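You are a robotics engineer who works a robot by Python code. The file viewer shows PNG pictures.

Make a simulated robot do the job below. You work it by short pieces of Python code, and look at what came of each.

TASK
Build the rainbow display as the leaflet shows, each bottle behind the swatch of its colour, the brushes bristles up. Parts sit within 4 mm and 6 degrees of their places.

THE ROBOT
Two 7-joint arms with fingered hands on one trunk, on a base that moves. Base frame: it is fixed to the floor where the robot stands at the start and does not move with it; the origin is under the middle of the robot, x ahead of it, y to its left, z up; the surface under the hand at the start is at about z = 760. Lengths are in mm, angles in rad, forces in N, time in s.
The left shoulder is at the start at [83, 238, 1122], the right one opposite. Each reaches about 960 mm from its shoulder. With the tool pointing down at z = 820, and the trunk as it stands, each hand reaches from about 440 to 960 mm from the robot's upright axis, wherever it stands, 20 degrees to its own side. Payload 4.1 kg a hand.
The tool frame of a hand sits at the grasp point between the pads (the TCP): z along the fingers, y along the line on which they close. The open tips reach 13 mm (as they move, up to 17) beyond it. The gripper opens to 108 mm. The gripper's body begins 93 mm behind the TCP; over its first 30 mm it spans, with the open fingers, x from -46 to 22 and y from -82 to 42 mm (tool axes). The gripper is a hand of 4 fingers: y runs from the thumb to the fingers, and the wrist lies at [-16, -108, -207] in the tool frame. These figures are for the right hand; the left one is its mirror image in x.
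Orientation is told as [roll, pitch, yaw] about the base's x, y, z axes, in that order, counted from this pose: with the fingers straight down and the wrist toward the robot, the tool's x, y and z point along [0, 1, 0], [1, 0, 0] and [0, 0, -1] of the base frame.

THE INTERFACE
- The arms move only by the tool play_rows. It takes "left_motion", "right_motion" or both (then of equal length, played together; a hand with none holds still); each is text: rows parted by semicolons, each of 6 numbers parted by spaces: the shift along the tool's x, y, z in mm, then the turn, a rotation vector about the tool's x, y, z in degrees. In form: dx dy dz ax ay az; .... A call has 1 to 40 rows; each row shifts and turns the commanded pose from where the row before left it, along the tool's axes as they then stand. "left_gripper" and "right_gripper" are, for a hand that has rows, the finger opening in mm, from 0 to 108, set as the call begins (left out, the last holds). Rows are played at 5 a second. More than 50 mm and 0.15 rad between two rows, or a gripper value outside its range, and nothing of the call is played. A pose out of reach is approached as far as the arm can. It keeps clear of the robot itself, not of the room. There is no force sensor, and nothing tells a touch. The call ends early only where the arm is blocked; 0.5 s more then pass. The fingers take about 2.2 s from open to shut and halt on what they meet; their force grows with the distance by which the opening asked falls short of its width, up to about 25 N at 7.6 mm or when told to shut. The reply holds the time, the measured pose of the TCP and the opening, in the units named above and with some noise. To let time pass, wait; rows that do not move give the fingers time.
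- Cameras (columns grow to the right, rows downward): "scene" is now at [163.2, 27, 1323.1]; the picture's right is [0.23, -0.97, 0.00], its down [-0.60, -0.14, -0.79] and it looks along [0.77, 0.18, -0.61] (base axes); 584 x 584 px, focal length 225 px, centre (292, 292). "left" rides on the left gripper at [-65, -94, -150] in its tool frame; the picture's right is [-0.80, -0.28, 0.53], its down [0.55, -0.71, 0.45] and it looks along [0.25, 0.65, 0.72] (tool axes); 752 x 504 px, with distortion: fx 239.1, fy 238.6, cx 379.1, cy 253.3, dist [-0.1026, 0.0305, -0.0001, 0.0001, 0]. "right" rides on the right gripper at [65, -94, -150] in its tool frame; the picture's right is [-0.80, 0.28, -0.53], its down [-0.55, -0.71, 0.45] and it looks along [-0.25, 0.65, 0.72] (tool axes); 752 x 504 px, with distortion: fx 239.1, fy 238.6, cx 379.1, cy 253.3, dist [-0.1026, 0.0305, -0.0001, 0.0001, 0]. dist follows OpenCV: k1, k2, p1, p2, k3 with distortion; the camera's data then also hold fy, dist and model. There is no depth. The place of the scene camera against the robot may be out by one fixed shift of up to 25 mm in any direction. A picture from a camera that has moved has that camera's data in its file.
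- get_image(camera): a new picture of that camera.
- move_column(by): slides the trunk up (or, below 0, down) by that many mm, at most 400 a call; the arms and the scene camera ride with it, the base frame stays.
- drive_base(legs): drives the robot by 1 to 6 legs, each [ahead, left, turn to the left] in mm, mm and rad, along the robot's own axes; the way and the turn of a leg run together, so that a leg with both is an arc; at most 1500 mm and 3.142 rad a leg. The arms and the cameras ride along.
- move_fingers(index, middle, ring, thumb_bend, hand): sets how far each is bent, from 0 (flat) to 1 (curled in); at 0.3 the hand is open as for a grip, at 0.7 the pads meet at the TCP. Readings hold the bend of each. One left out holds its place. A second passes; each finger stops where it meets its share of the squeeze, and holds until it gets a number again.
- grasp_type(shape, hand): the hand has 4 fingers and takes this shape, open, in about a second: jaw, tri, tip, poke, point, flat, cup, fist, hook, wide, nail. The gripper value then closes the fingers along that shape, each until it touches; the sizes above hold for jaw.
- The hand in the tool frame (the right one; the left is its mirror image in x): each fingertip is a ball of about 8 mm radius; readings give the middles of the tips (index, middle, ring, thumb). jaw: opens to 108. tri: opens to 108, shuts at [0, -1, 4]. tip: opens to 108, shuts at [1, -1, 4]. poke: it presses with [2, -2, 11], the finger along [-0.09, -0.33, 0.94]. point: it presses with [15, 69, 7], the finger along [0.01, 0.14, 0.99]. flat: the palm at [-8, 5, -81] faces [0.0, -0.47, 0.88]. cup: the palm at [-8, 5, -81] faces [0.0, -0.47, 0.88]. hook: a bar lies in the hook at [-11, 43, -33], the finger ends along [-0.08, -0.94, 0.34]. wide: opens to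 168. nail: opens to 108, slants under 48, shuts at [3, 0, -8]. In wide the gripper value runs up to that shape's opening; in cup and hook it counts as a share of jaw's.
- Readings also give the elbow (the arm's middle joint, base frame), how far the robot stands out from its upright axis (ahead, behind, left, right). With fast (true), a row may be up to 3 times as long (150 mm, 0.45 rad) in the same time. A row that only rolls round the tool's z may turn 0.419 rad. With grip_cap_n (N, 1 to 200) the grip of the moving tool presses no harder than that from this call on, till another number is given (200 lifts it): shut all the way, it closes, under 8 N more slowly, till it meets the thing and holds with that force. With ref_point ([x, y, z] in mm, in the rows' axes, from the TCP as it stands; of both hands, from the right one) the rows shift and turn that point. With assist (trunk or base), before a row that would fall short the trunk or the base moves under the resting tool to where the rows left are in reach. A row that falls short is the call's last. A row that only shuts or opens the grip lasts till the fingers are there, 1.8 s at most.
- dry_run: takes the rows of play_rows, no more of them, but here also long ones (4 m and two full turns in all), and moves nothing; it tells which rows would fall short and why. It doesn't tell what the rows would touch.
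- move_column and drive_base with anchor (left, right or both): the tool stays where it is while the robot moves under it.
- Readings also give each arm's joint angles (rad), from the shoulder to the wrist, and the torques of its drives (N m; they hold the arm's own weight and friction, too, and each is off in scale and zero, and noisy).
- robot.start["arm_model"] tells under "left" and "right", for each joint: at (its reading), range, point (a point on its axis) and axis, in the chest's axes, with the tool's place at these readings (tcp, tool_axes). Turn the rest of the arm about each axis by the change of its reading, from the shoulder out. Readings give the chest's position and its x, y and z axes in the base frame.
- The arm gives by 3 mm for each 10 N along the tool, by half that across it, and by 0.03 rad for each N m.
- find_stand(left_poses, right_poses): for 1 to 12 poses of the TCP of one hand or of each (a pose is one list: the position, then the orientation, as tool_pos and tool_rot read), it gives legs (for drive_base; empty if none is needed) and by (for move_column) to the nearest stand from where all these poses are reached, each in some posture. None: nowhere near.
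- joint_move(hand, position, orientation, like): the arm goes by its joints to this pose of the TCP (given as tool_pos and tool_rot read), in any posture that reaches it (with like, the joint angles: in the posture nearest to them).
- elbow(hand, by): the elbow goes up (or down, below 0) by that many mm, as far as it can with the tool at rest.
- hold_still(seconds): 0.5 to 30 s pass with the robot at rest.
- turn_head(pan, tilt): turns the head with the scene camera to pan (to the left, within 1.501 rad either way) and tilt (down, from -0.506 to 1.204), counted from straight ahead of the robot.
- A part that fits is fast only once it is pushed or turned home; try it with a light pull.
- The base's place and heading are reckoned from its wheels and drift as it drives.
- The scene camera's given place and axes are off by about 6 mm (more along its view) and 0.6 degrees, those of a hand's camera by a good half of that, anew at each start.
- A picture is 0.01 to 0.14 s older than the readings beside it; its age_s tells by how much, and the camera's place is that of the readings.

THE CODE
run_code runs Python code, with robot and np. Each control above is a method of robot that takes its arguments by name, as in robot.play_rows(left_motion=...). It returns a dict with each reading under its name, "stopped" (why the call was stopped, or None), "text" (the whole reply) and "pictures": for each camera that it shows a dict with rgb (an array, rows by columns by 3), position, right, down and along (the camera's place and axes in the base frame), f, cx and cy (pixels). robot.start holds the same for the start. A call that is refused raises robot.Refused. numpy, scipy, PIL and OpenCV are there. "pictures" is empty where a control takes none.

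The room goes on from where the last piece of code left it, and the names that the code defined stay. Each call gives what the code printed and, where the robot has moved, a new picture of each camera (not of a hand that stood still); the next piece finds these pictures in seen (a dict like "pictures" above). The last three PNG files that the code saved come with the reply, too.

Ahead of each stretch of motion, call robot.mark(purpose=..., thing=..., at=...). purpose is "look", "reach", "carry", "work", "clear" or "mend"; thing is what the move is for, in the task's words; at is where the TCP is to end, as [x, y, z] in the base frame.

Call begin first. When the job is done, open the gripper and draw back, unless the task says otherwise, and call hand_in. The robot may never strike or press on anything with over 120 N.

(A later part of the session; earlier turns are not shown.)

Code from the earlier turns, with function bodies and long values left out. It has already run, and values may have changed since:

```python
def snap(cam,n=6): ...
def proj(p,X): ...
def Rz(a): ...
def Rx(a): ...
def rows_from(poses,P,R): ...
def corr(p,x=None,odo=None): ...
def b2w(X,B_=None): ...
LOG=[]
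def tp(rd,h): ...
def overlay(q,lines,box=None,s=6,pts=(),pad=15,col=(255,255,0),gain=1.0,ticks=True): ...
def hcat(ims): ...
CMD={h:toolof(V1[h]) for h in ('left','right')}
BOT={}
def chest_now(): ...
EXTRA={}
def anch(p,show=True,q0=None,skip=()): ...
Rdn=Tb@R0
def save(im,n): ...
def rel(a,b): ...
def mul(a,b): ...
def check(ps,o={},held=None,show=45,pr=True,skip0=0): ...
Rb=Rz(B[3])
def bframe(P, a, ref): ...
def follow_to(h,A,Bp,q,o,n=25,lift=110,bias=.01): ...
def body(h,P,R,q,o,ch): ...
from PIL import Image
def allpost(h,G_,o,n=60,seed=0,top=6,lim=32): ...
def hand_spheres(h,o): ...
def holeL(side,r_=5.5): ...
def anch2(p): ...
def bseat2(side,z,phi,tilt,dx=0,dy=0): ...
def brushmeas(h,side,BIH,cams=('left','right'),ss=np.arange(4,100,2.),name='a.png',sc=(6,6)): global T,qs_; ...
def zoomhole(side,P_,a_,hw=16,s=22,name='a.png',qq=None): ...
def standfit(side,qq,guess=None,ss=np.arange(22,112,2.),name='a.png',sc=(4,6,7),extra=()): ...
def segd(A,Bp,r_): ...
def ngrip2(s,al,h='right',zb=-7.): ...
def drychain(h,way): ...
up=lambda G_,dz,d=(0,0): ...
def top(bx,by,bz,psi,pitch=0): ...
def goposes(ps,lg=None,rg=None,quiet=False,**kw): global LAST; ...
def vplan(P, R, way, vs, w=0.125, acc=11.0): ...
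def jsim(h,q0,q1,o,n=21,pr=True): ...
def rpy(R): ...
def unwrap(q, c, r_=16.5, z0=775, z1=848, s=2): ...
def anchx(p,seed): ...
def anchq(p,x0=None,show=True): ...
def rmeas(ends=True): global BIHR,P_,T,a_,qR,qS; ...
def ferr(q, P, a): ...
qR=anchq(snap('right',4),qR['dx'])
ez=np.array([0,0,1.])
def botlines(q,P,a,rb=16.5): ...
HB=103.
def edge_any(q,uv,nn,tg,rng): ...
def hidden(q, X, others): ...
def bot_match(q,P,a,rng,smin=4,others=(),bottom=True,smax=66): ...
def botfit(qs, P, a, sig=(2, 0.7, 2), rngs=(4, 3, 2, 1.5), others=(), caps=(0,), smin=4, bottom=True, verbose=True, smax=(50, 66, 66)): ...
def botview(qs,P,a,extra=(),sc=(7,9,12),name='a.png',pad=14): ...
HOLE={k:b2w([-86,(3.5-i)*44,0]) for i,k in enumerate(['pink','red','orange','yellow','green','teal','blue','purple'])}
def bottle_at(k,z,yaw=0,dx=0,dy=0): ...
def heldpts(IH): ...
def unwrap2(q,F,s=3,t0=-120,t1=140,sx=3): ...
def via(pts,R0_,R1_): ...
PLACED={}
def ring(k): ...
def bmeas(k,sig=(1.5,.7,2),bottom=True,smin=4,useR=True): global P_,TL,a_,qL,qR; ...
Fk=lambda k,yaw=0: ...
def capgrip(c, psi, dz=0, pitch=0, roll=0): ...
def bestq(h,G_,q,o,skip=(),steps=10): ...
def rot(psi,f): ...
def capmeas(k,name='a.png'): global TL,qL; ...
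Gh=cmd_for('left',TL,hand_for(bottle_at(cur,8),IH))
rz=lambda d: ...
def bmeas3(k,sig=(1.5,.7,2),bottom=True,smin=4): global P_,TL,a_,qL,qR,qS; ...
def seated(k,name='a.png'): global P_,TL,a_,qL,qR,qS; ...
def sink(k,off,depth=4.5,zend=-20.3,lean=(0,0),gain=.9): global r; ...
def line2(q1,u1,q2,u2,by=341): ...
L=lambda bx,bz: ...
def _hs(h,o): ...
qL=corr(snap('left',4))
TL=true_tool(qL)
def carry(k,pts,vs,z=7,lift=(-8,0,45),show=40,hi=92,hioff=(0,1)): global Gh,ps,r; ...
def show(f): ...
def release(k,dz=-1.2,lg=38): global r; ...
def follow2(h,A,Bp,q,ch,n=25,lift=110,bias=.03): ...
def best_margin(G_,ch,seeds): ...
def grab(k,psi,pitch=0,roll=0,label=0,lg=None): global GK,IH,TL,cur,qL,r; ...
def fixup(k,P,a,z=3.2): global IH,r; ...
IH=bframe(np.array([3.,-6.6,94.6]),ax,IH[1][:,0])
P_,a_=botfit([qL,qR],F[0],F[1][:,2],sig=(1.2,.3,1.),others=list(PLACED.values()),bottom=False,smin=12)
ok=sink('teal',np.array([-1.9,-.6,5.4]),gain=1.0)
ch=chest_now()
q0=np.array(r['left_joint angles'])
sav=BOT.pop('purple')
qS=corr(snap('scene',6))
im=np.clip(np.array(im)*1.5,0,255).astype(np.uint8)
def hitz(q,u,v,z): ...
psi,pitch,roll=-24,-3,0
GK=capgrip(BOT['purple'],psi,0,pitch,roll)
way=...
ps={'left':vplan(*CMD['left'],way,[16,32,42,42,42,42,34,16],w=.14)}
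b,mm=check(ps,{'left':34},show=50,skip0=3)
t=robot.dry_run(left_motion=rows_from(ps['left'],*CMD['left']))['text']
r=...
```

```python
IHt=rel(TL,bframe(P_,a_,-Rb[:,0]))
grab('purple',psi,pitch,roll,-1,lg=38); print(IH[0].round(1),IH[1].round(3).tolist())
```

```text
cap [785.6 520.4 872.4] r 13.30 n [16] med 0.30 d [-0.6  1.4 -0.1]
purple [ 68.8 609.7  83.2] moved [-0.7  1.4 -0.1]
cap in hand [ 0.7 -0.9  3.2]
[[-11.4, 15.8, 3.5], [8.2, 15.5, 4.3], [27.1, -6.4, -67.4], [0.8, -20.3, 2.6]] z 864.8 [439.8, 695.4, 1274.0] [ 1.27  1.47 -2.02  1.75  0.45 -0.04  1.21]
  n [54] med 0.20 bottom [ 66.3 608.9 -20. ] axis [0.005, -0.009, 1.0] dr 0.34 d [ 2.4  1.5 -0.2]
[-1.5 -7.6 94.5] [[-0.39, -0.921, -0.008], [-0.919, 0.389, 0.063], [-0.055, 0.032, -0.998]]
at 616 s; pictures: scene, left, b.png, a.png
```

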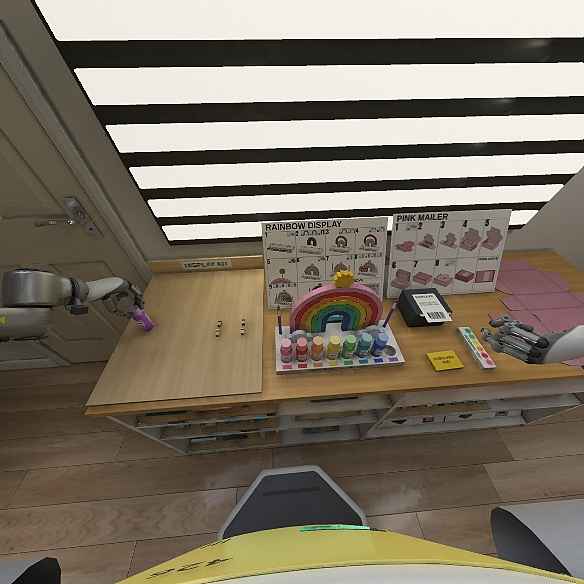

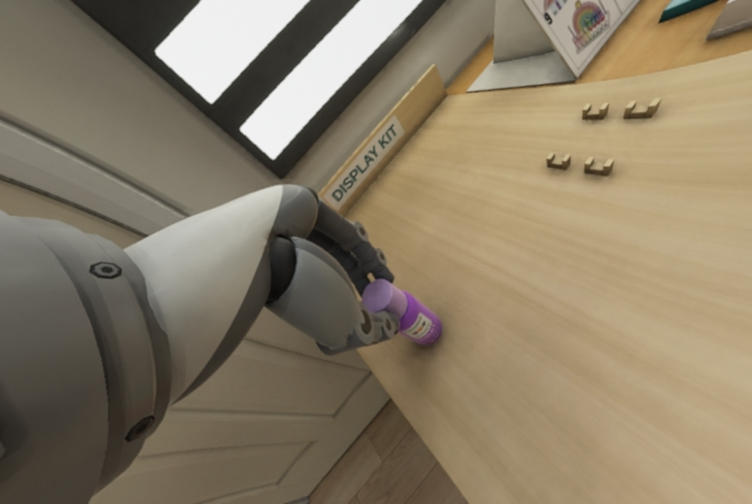

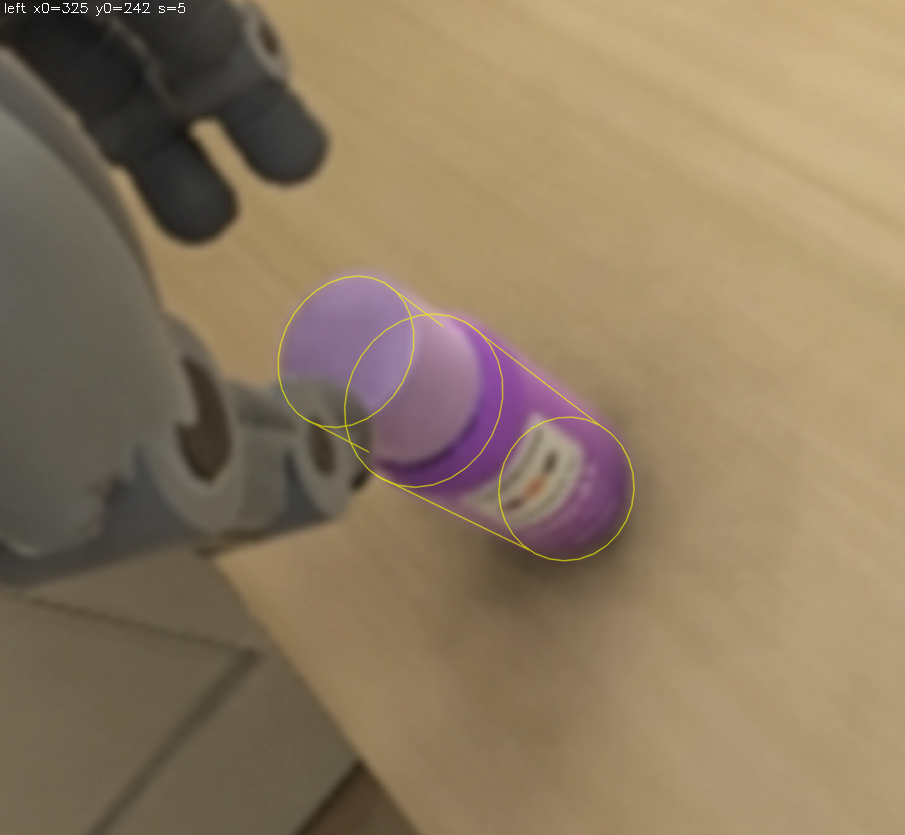

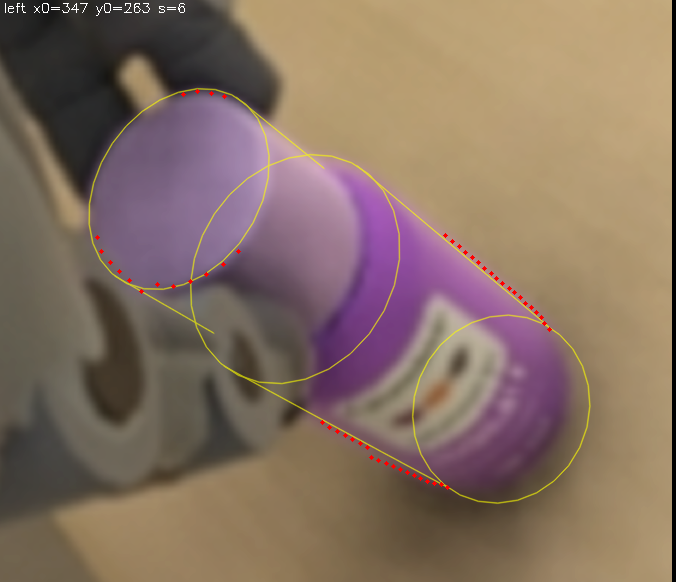

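```python
ax=np.array([-.022,.048,-.998]); ax/=np.linalg.norm(ax); IH=bframe(np.array([.3,-6.0,94.5]),ax,IH[1][:,0]); BIAS=np.array([-1.2,1.5,0])
b,ok=carry('purple',[(60,520,150,.1),(35,350,195,.3),(-33,207,212,.55),(-80,105,212,.8),(-90,-20,209,.95),(-90,-112,204,1)],[24,38,42,38,38,32,20,26,12],z=6.5,lift=(0,-6,40),hi=88,hioff=(-1,-4),show=45); print(b['hands'],len(ps['left']))
if ok and b['held-brushL'][0]>22 and b['left-sun'][0]>20 and b['left-brushR'][0]>20 and b['held-blue'][0]>=8 and b['hands'][0]>40:
    robot.mark(purpose='carry',thing='purple bottle',at=[float(x) for x in Gh[0]+[0,0,-27]])
    r=goposes(ps); qL['dx']=None; bmeas3('purple',sig=(1.5,.4,1.5),bottom=False,smin=10)
```

```text
code247:26: RuntimeWarning: divide by zero encountered in divide
  t=np.r_[0,np.cumsum(2*ds/(vm[1:]+vm[:-1]))]; n=int(np.ceil(t[-1])); out=[]
Traceback (most recent call last):
  File "code346", line 2, in <module>
    b,ok=carry('purple',[(60,520,150,.1),(35,350,195,.3),(-33,207,212,.55),(-80,105,212,.8),(-90,-20,209,.95),(-90,-112,204,1)],[24,38,42,38,38,32,20,26,12],z=6.5,lift=(0,-6,40),hi=88,hioff=(-1,-4),show=45); print(b['hands'],len(ps['left']))
         ~~~~~^^^^^^^^^^^^^^^^^^^^^^^^^^^^^^^^^^^^^^^^^^^^^^^^^^^^^^^^^^^^^^^^^^^^^^^^^^^^^^^^^^^^^^^^^^^^^^^^^^^^^^^^^^^^^^^^^^^^^^^^^^^^^^^^^^^^^^^^^^^^^^^^^^^^^^^^^^^^^^^^^^^^^^^^^^^^^^^^^^^^^^^^^^^^^^^^
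  File "code304", line 7, in carry
    ps={'left':vplan(*CMD['left'],way,vs)}
               ~~~~~^^^^^^^^^^^^^^^^^^^^^
  File "code247", line 26, in vplan
    t=np.r_[0,np.cumsum(2*ds/(vm[1:]+vm[:-1]))]; n=int(np.ceil(t[-1])); out=[]
                                                   ~~~^^^^^^^^^^^^^^^^
OverflowError: cannot convert float infinity to integer
at 616 s; pictures: none, as the robot has not moved
```

```python
b,ok=carry('purple',[(60,520,150,.1),(35,350,195,.3),(-33,207,212,.55),(-80,105,212,.8),(-90,-20,209,.95),(-90,-112,204,1)],[24,38,42,38,38,38,32,20,26,12],z=6.5,lift=(0,-6,40),hi=88,hioff=(-1,-4),show=45); print(b['hands'],len(ps['left']))
if ok and b['held-brushL'][0]>22 and b['left-sun'][0]>20 and b['left-brushR'][0]>20 and b['held-blue'][0]>=8 and b['hands'][0]>40:
    robot.mark(purpose='carry',thing='purple bottle',at=[float(x) for x in Gh[0]+[0,0,-27]])
    r=goposes(ps); qL['dx']=None; bmeas3('purple',sig=(1.5,.4,1.5),bottom=False,smin=10)
```

```text
31 clear: {'left-blue': (18, 30, 15), 'left-rainbow': (36, 30, 12), 'left-sun': (25, 18, 7), 'left-brushR': (26, 30, 7), 'held-yellow': (33, 18, 4), 'held-red': (35, 16, 5), 'held-orange': (34, 17, 5), 'held-pink': (35, 15, 7), 'held-blue': (8, 30, 6), 'held-green': (31, 20, 6), 'held-teal': (29, 21, 5), 'held-table': (26, 30, 3), 'held-base': (7, 30, 3), 'held-cloudR': (32, 30, 4), 'held-cloudtopR': (36, 30, 12), 'held-brushL': (26, 13, 11)} {'left': (0.08, 'j', 4, 'row', 14)} {'left': [1.67, -0.08, -1.78, 1.63, 0.76, -1.19, 1.97]}
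every row is in reach
(97, 30, 2402) 31
left t 622.3 pos [ -81.8 -153.2  101.9] err [ 2.46 -3.38  0.43] rot err [0.05 0.17 0.41] w 20.4 elbow [558.5, 164.4, 1211.6] q [ 1.66 -0.08 -1.76  1.63  0.76 -1.22  1.96]
left only ['s5', 's7']
  carried [0.2 1.  7.8]
  n [55, 32] med 0.26 bottom [ -88.7 -156.2    8.1] axis [0.033, 0.027, 0.999] dr -0.30 d [0.5 0.  0.2]
  off [-2.7 -2.2  8.1]
at 622 s; pictures: scene, left, a.png
```

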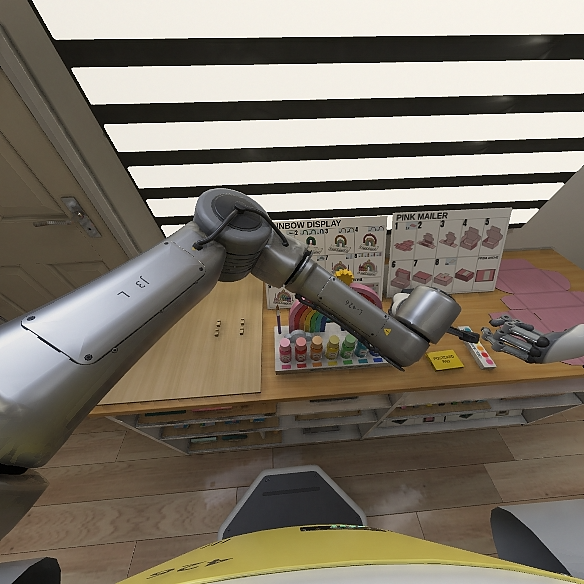

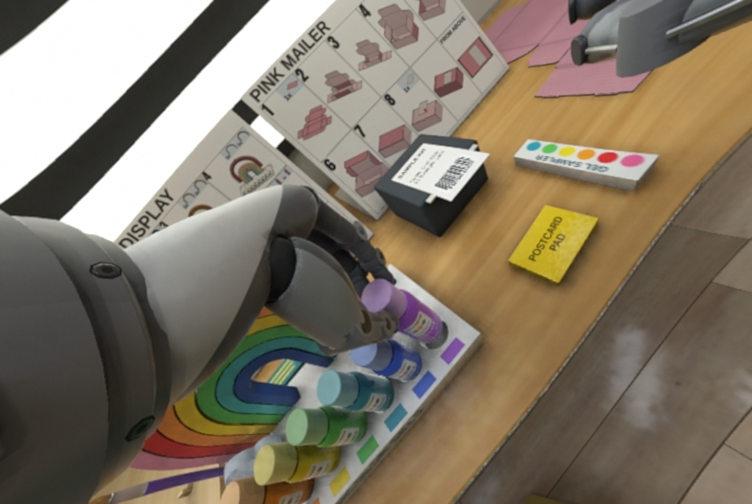

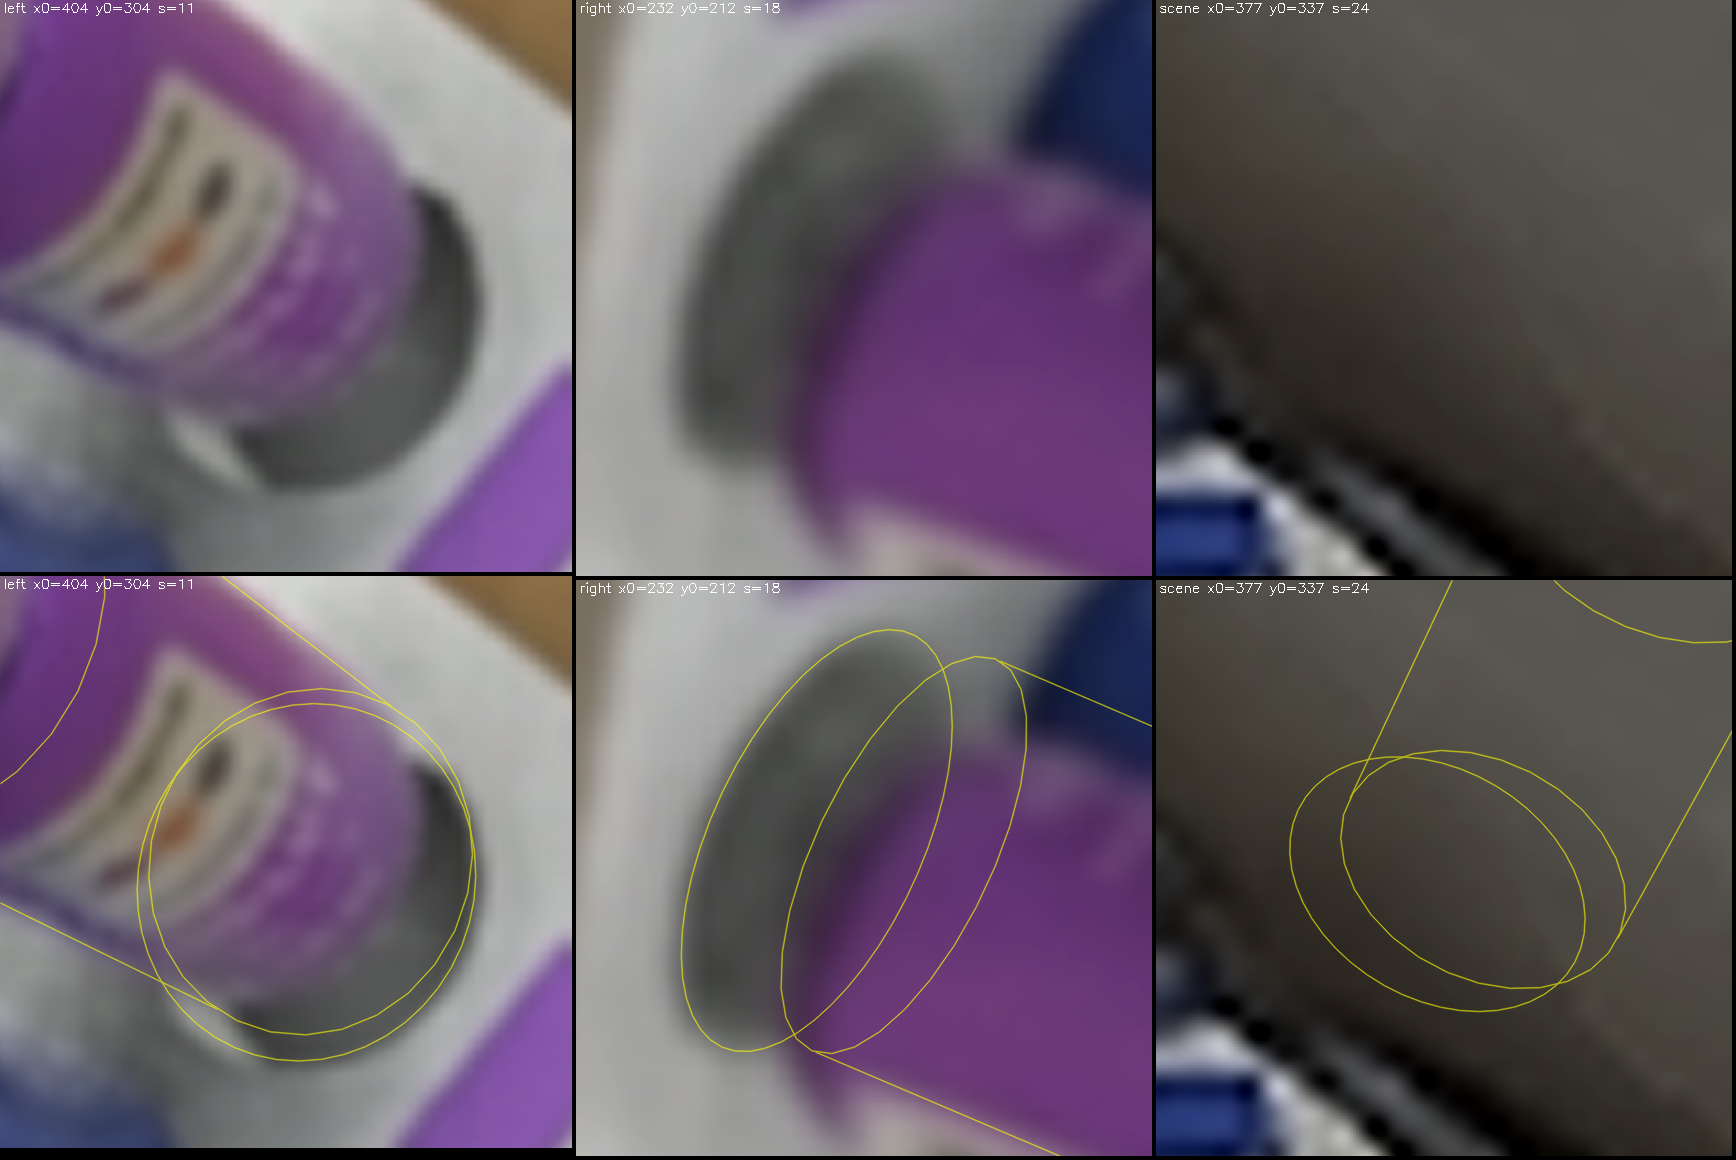

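```python
k='purple'; F=mul(TL,IH); top=F[0]+92*F[1][:,2]; P0=HOLE[k]+Rb@[4.2,1.2,7.6]; a0=(top-P0)/np.linalg.norm(top-P0)
P_,a_=botfit([qL,qR],P0,a0,sig=(1.5,.6,1.5),rngs=(2.5,2,1.5),others=list(PLACED.values()),bottom=True,smin=6); print('  off',(Rb.T@(P_-HOLE[k])).round(1)); botview([qL,qR],P_,a_,sc=(9,8))
ims=[]
for q,hw,s in ((qL,26,13),(qR,20,17)):
    c=proj(q,HOLE[k]+[0,0,4]).round().astype(int); box=(c[0]-hw,c[1]-hw,c[0]+hw,c[1]+hw)
    ims.append(overlay(q,botlines(q,P_,a_)+ring(k),box=box,s=s,gain=1.3))
save(hcat(ims),'b.png')
```

```text
n [78, 58] med 0.17 bottom [ -82.7 -155.2    7.5] axis [-0.022, 0.016, 1.0] dr 0.30 d [-0.5  0.1 -0. ]
  off [ 3.3 -1.2  7.5]
at 622 s; pictures: a.png, b.png
```

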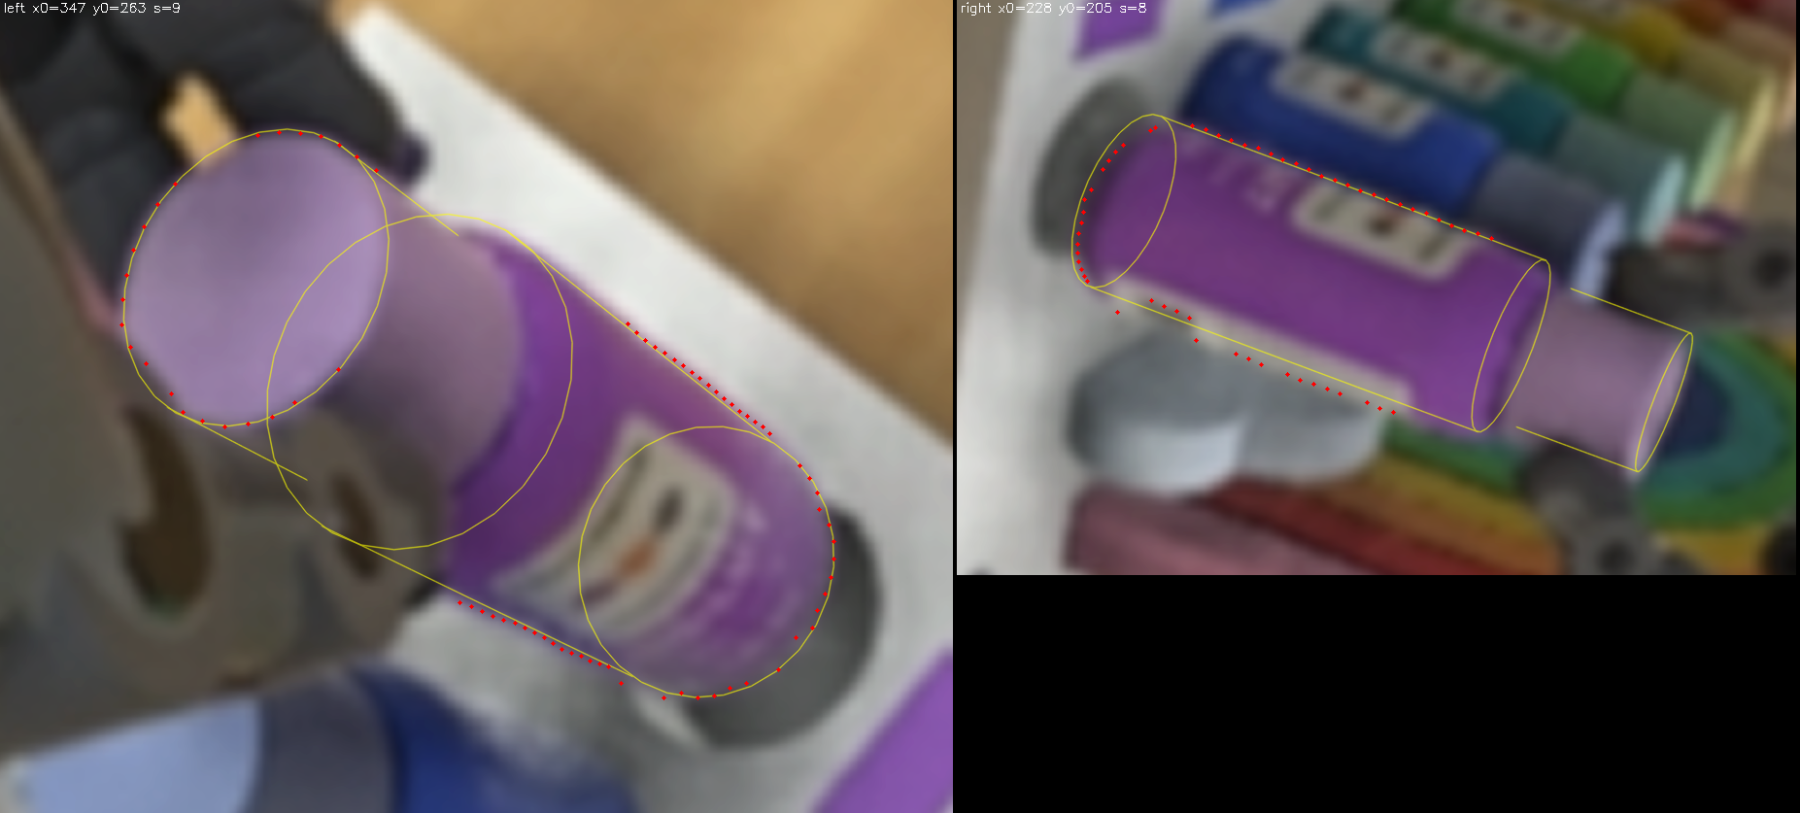

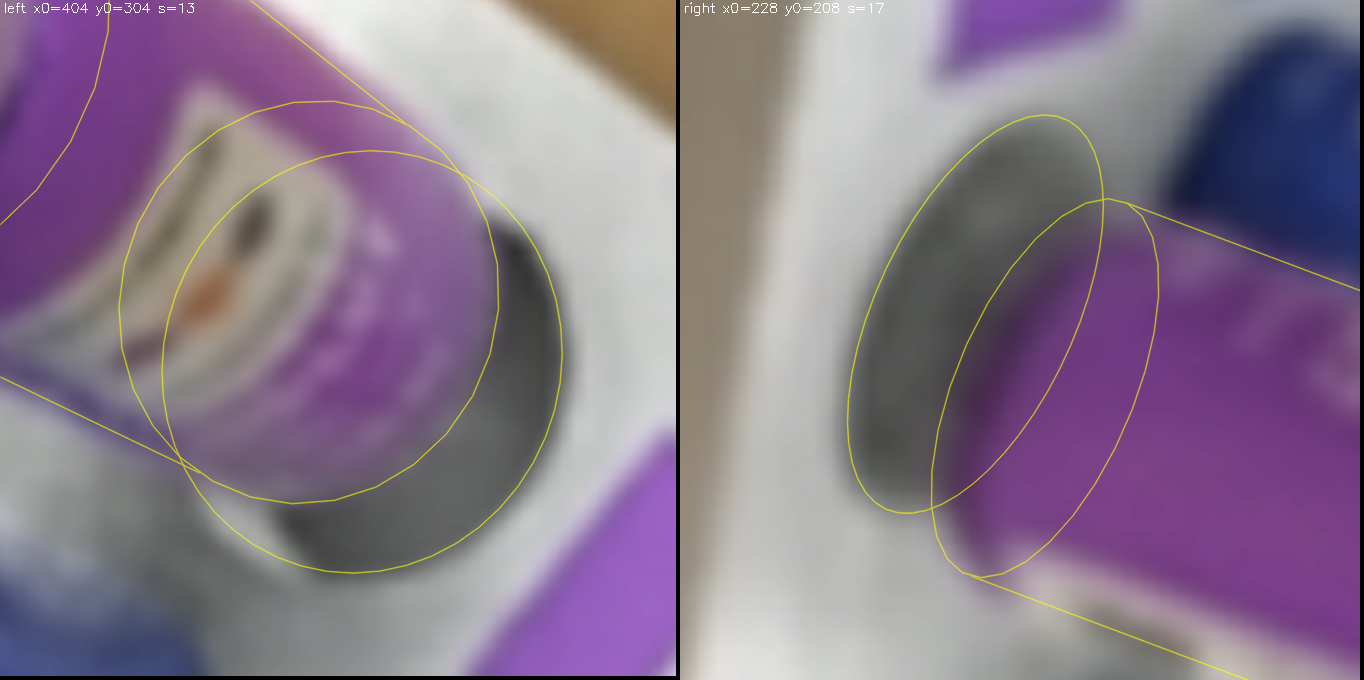

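```python
a1=Rb@np.array([-.026,.014,1.]); a1/=np.linalg.norm(a1)
fixup('purple',HOLE[k]+Rb@[3.9,-.9,7.6],a1,3.8); bmeas3('purple',sig=(1.2,.3,1.),bottom=False,smin=12)
```

```text
left t 623.4 pos [ 545.9 -220.   886.8] err [ 2.24 -3.33 -0.09] rot err [-0.07 -0.32  0.23] w 20.4 elbow [559.2, 162.2, 1209.8] q [ 1.65 -0.08 -1.75  1.62  0.78 -1.22  1.94]
left only ['s7']
  carried [ 1.8 -0.5  2.2]
  n [54, 44] med 0.22 bottom [ -85.3 -154.4    2.2] axis [0.001, 0.0, 1.0] dr 0.41 d [ 0.4  0.  -0. ]
  off [ 0.7 -0.4  2.2]
at 623 s; pictures: scene, left, a.png
```

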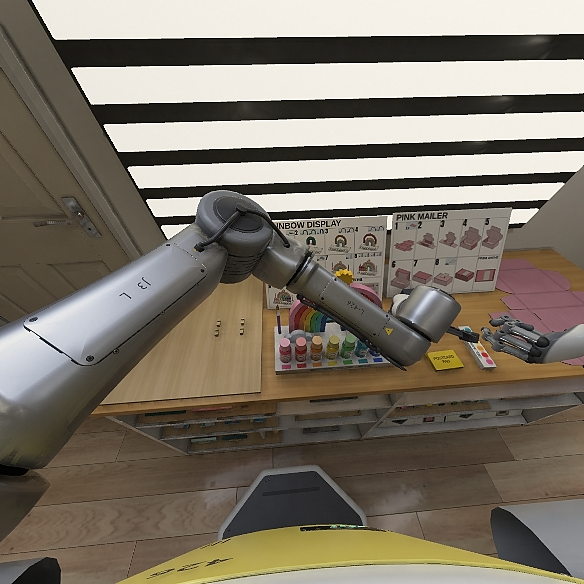

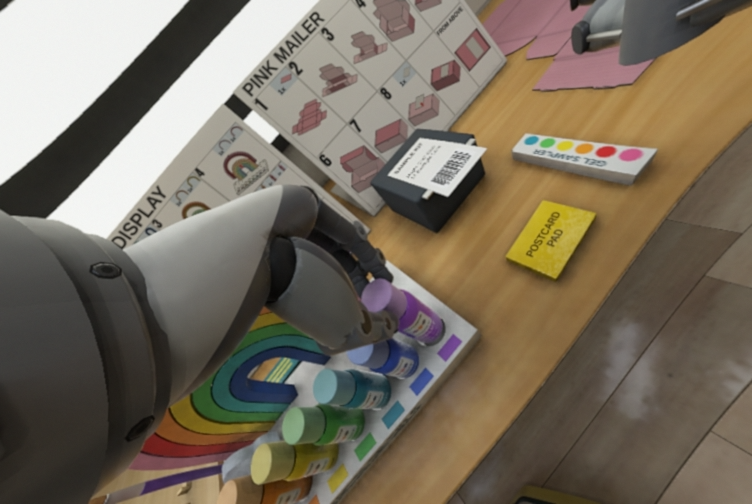

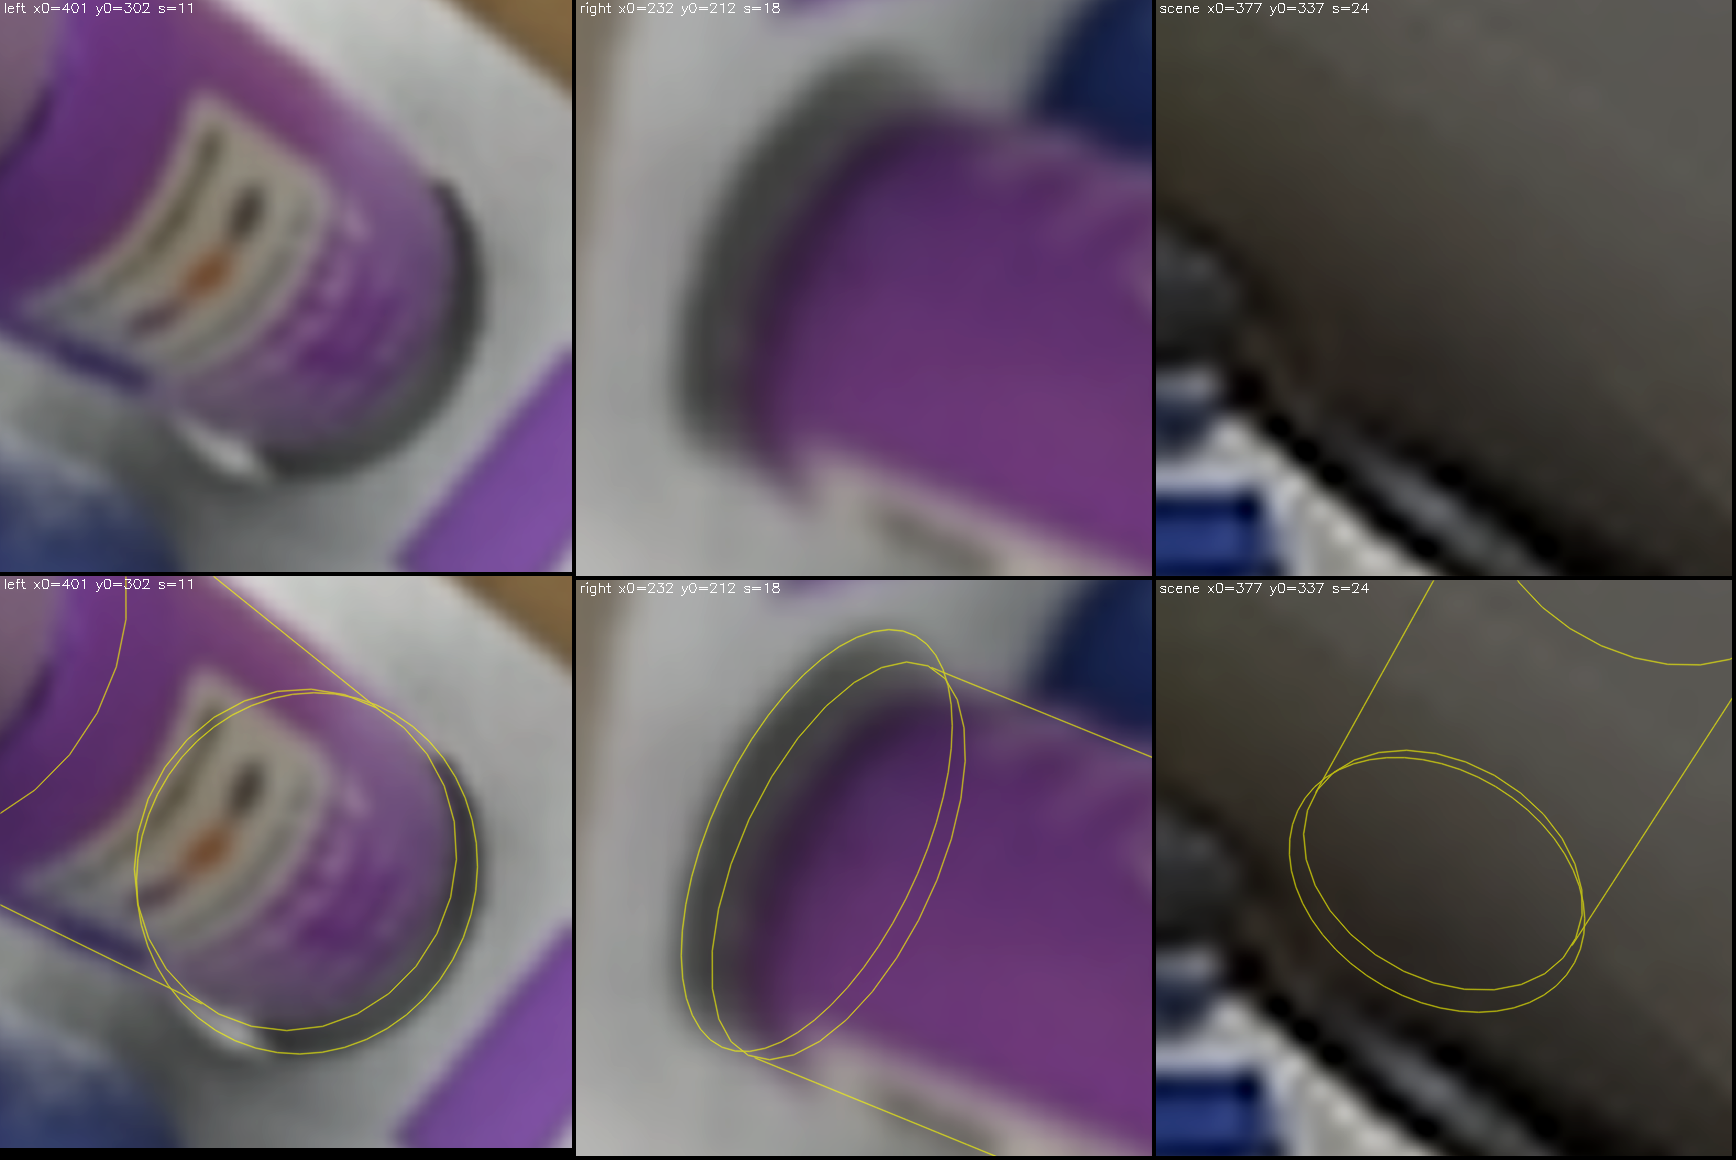

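```python
ok=sink('purple',np.array([1.3,-.3,3.2]),gain=1.0); z=tp(r,'left')[0][2]; print(ok,z)
```

```text
first: asked -7.7 dz -8.4 dtorque [ 0.8 -1.2 -0.5  0.5 -0.1  0.  -0. ] tips [[0.0, 0.0, 0.0], [0.0, 0.0, 0.0], [0.0, 0.0, 0.0]]
down: dz -23.3 z 863.5 dtorque [ 0.5 -2.3 -0.8  0.3  0.1  0.  -0.1] tips [[-0.7, 1.3, 0.7], [0.0, 0.0, 0.0], [0.0, 0.0, 0.0]]
True 863.5
at 627 s; pictures: scene, left
```

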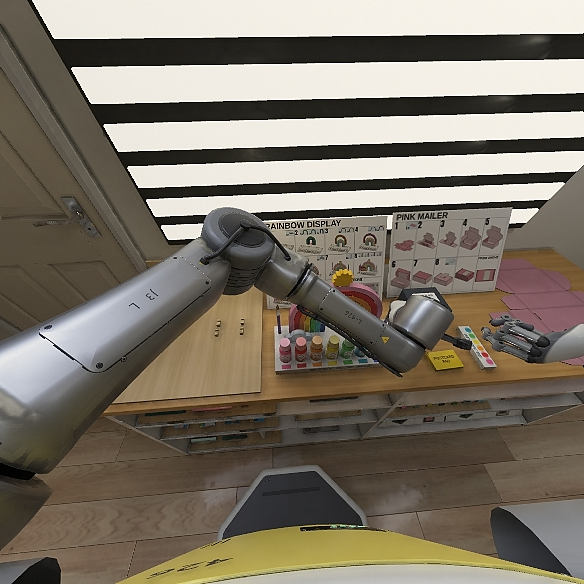

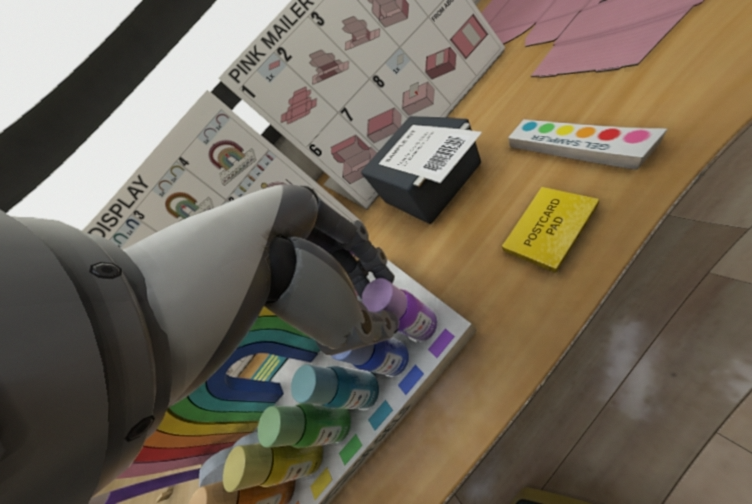

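```python
release('purple',-0.5,33); print(tp(r,'left')[0][2]); seated('purple')
```

```text
863.4
left only ['s7']
cap in hand [-1.4 -1.1  3.6]
at 628 s; pictures: scene, left, a.png
```

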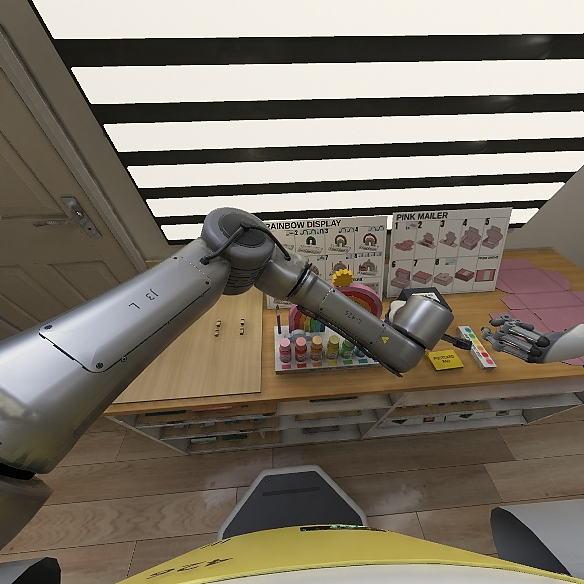

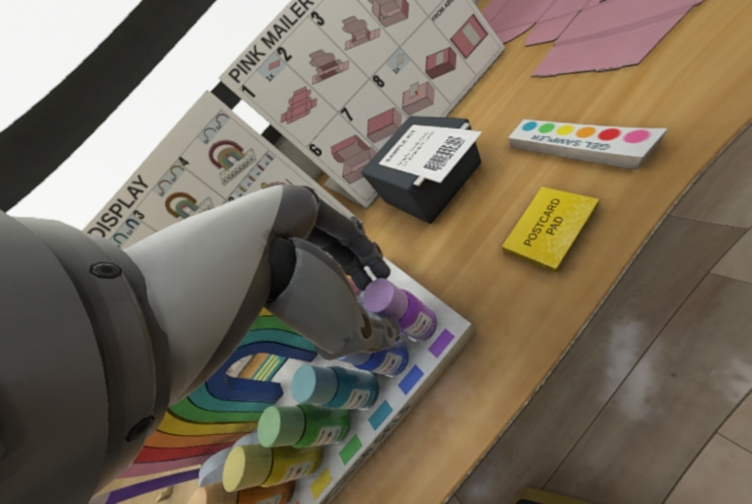

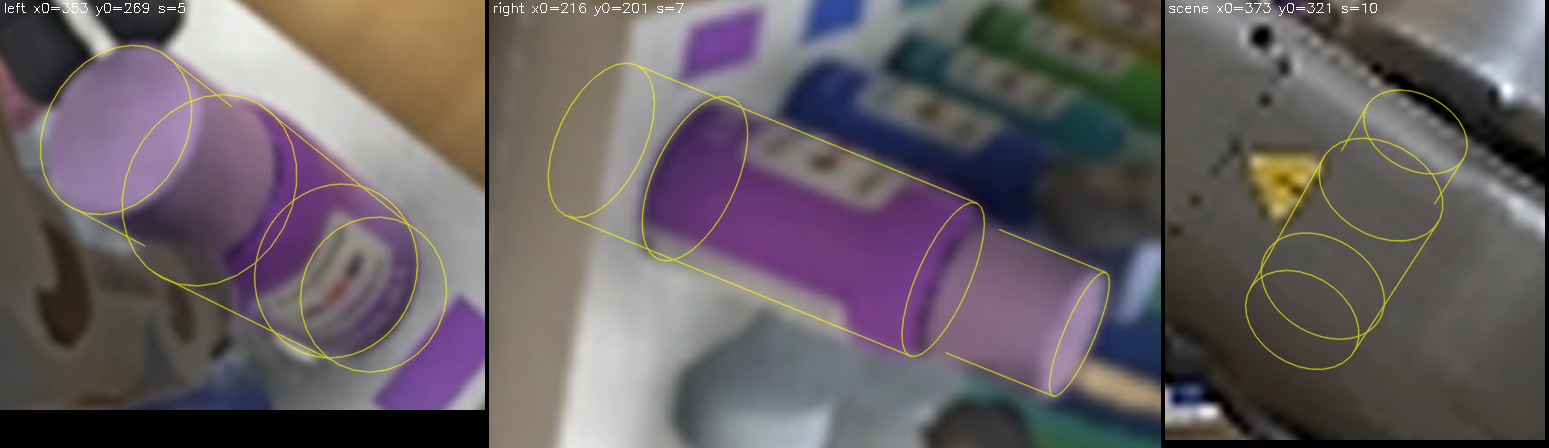

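```python
GE=(b2w([-25,345,215]),Rz(-32)@Rdn@Rx(4))
way=[up(CMD['left'],40,(-1,0))]+via([(-94,-80,152,.1),(-92,40,180,.35),(-70,160,205,.6),(-35,270,214,.85)],CMD['left'][1],GE[1])+[GE]
ps={'left':vplan(*CMD['left'],way,[16,32,42,42,42,36],w=.14)}
b,mm=check(ps,{'left':33},show=50,skip0=3); t=robot.dry_run(left_motion=rows_from(ps['left'],*CMD['left']))['text']; print(t[:22])
if t.startswith('every') and min(v[0] for kk,v in b.items())>=20:
    robot.mark(purpose='clear',thing='purple bottle',at=[float(x) for x in GE[0]])
    r=goposes(ps)
```

```text
19 clear: {'left-blue': (39, 3, 15), 'left-purple': (37, 3, 0), 'left-rainbow': (28, 7, 7), 'left-sun': (24, 8, 7), 'left-brushR': (37, 3, 7)} {'left': (0.06, 'j', 4, 'row', 12)} {'left': [1.58, 1.35, -1.8, 2.42, 0.89, -0.79, 1.15]}
every row is in reach

left t 632.3 pos [-24.2 344.9 214.3] err [ 0.74 -0.21 -0.7 ] rot err [-0.01  0.17  0.5 ] w 34.4 elbow [488.9, 642.2, 1339.3] q [ 1.63  1.34 -1.85  2.43  0.87 -0.79  1.19]
at 632 s; pictures: scene, left
```

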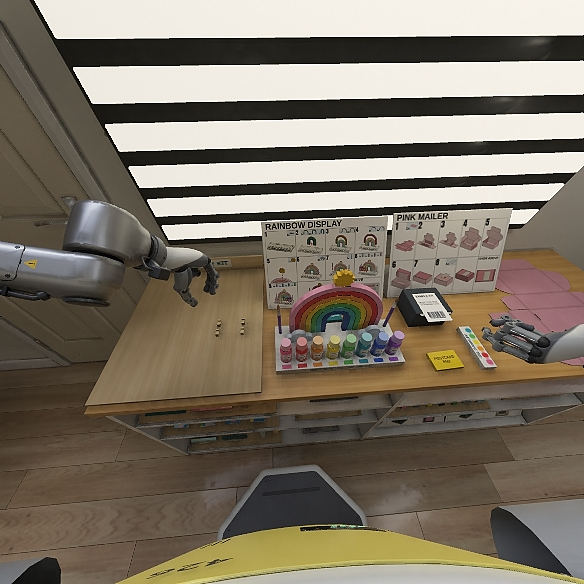

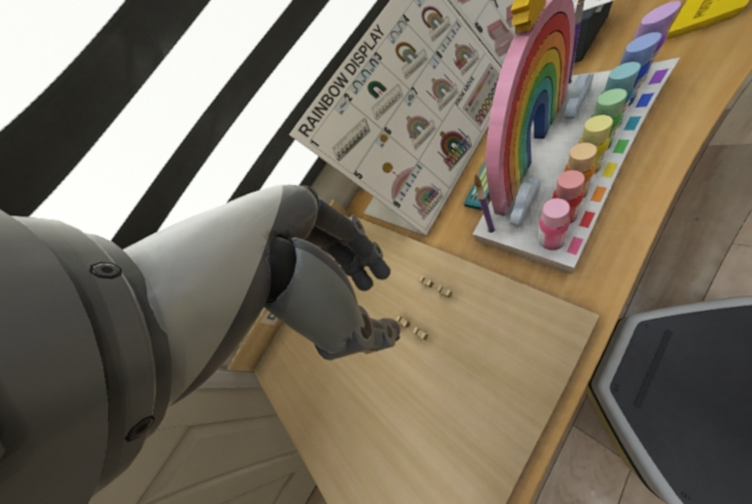

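```python
qL=anchq(snap('left',8),None); qS=anch(snap('scene',12)); qR=dict(qR); qR['rgb']=snap('right',8)['rgb']
print('left brush'); PL,aL=standfit(1,[qL,qS],name='a.png',sc=(9,9))
print('right brush'); PR,aR=standfit(-1,[qR,qS],name='b.png',sc=(5,9))
box=(262,255,422,385)
im0=np.array(Image.fromarray(qS['rgb']).crop(box).resize((1120,910),Image.LANCZOS)); save(np.clip(im0*1.25,0,255).astype(np.uint8),'c.png')
```

```text
left ['s0', 's1', 's2', 's3', 's4', 's5', 's6', 's7'] rms 0.08 shift [-1.  -0.1  1.2] [-3.1 -0.2 -0.4]
scene only 2 holes
left brush
  brush n [84, 50] med 0.10 d [-0.4  0.1  0. ] [0.2 0.7] dr -0.11 sd [0.4  0.24 0.3 ] [0.33 0.59]
butt [  0.4 167.7 -19.5] axis [-0.01, 0.008, 1.0] tilt 0.8
right brush
  brush n [88, 86] med 0.06 d [-1.5  0.4 -0. ] [-0.1 -0.2] dr -0.01 sd [0.18 0.29 0.3 ] [0.28 0.19]
butt [   1.2 -169.   -19.5] axis [0.003, -0.003, 1.0] tilt 0.2
at 632 s; pictures: a.png, b.png, c.png
```

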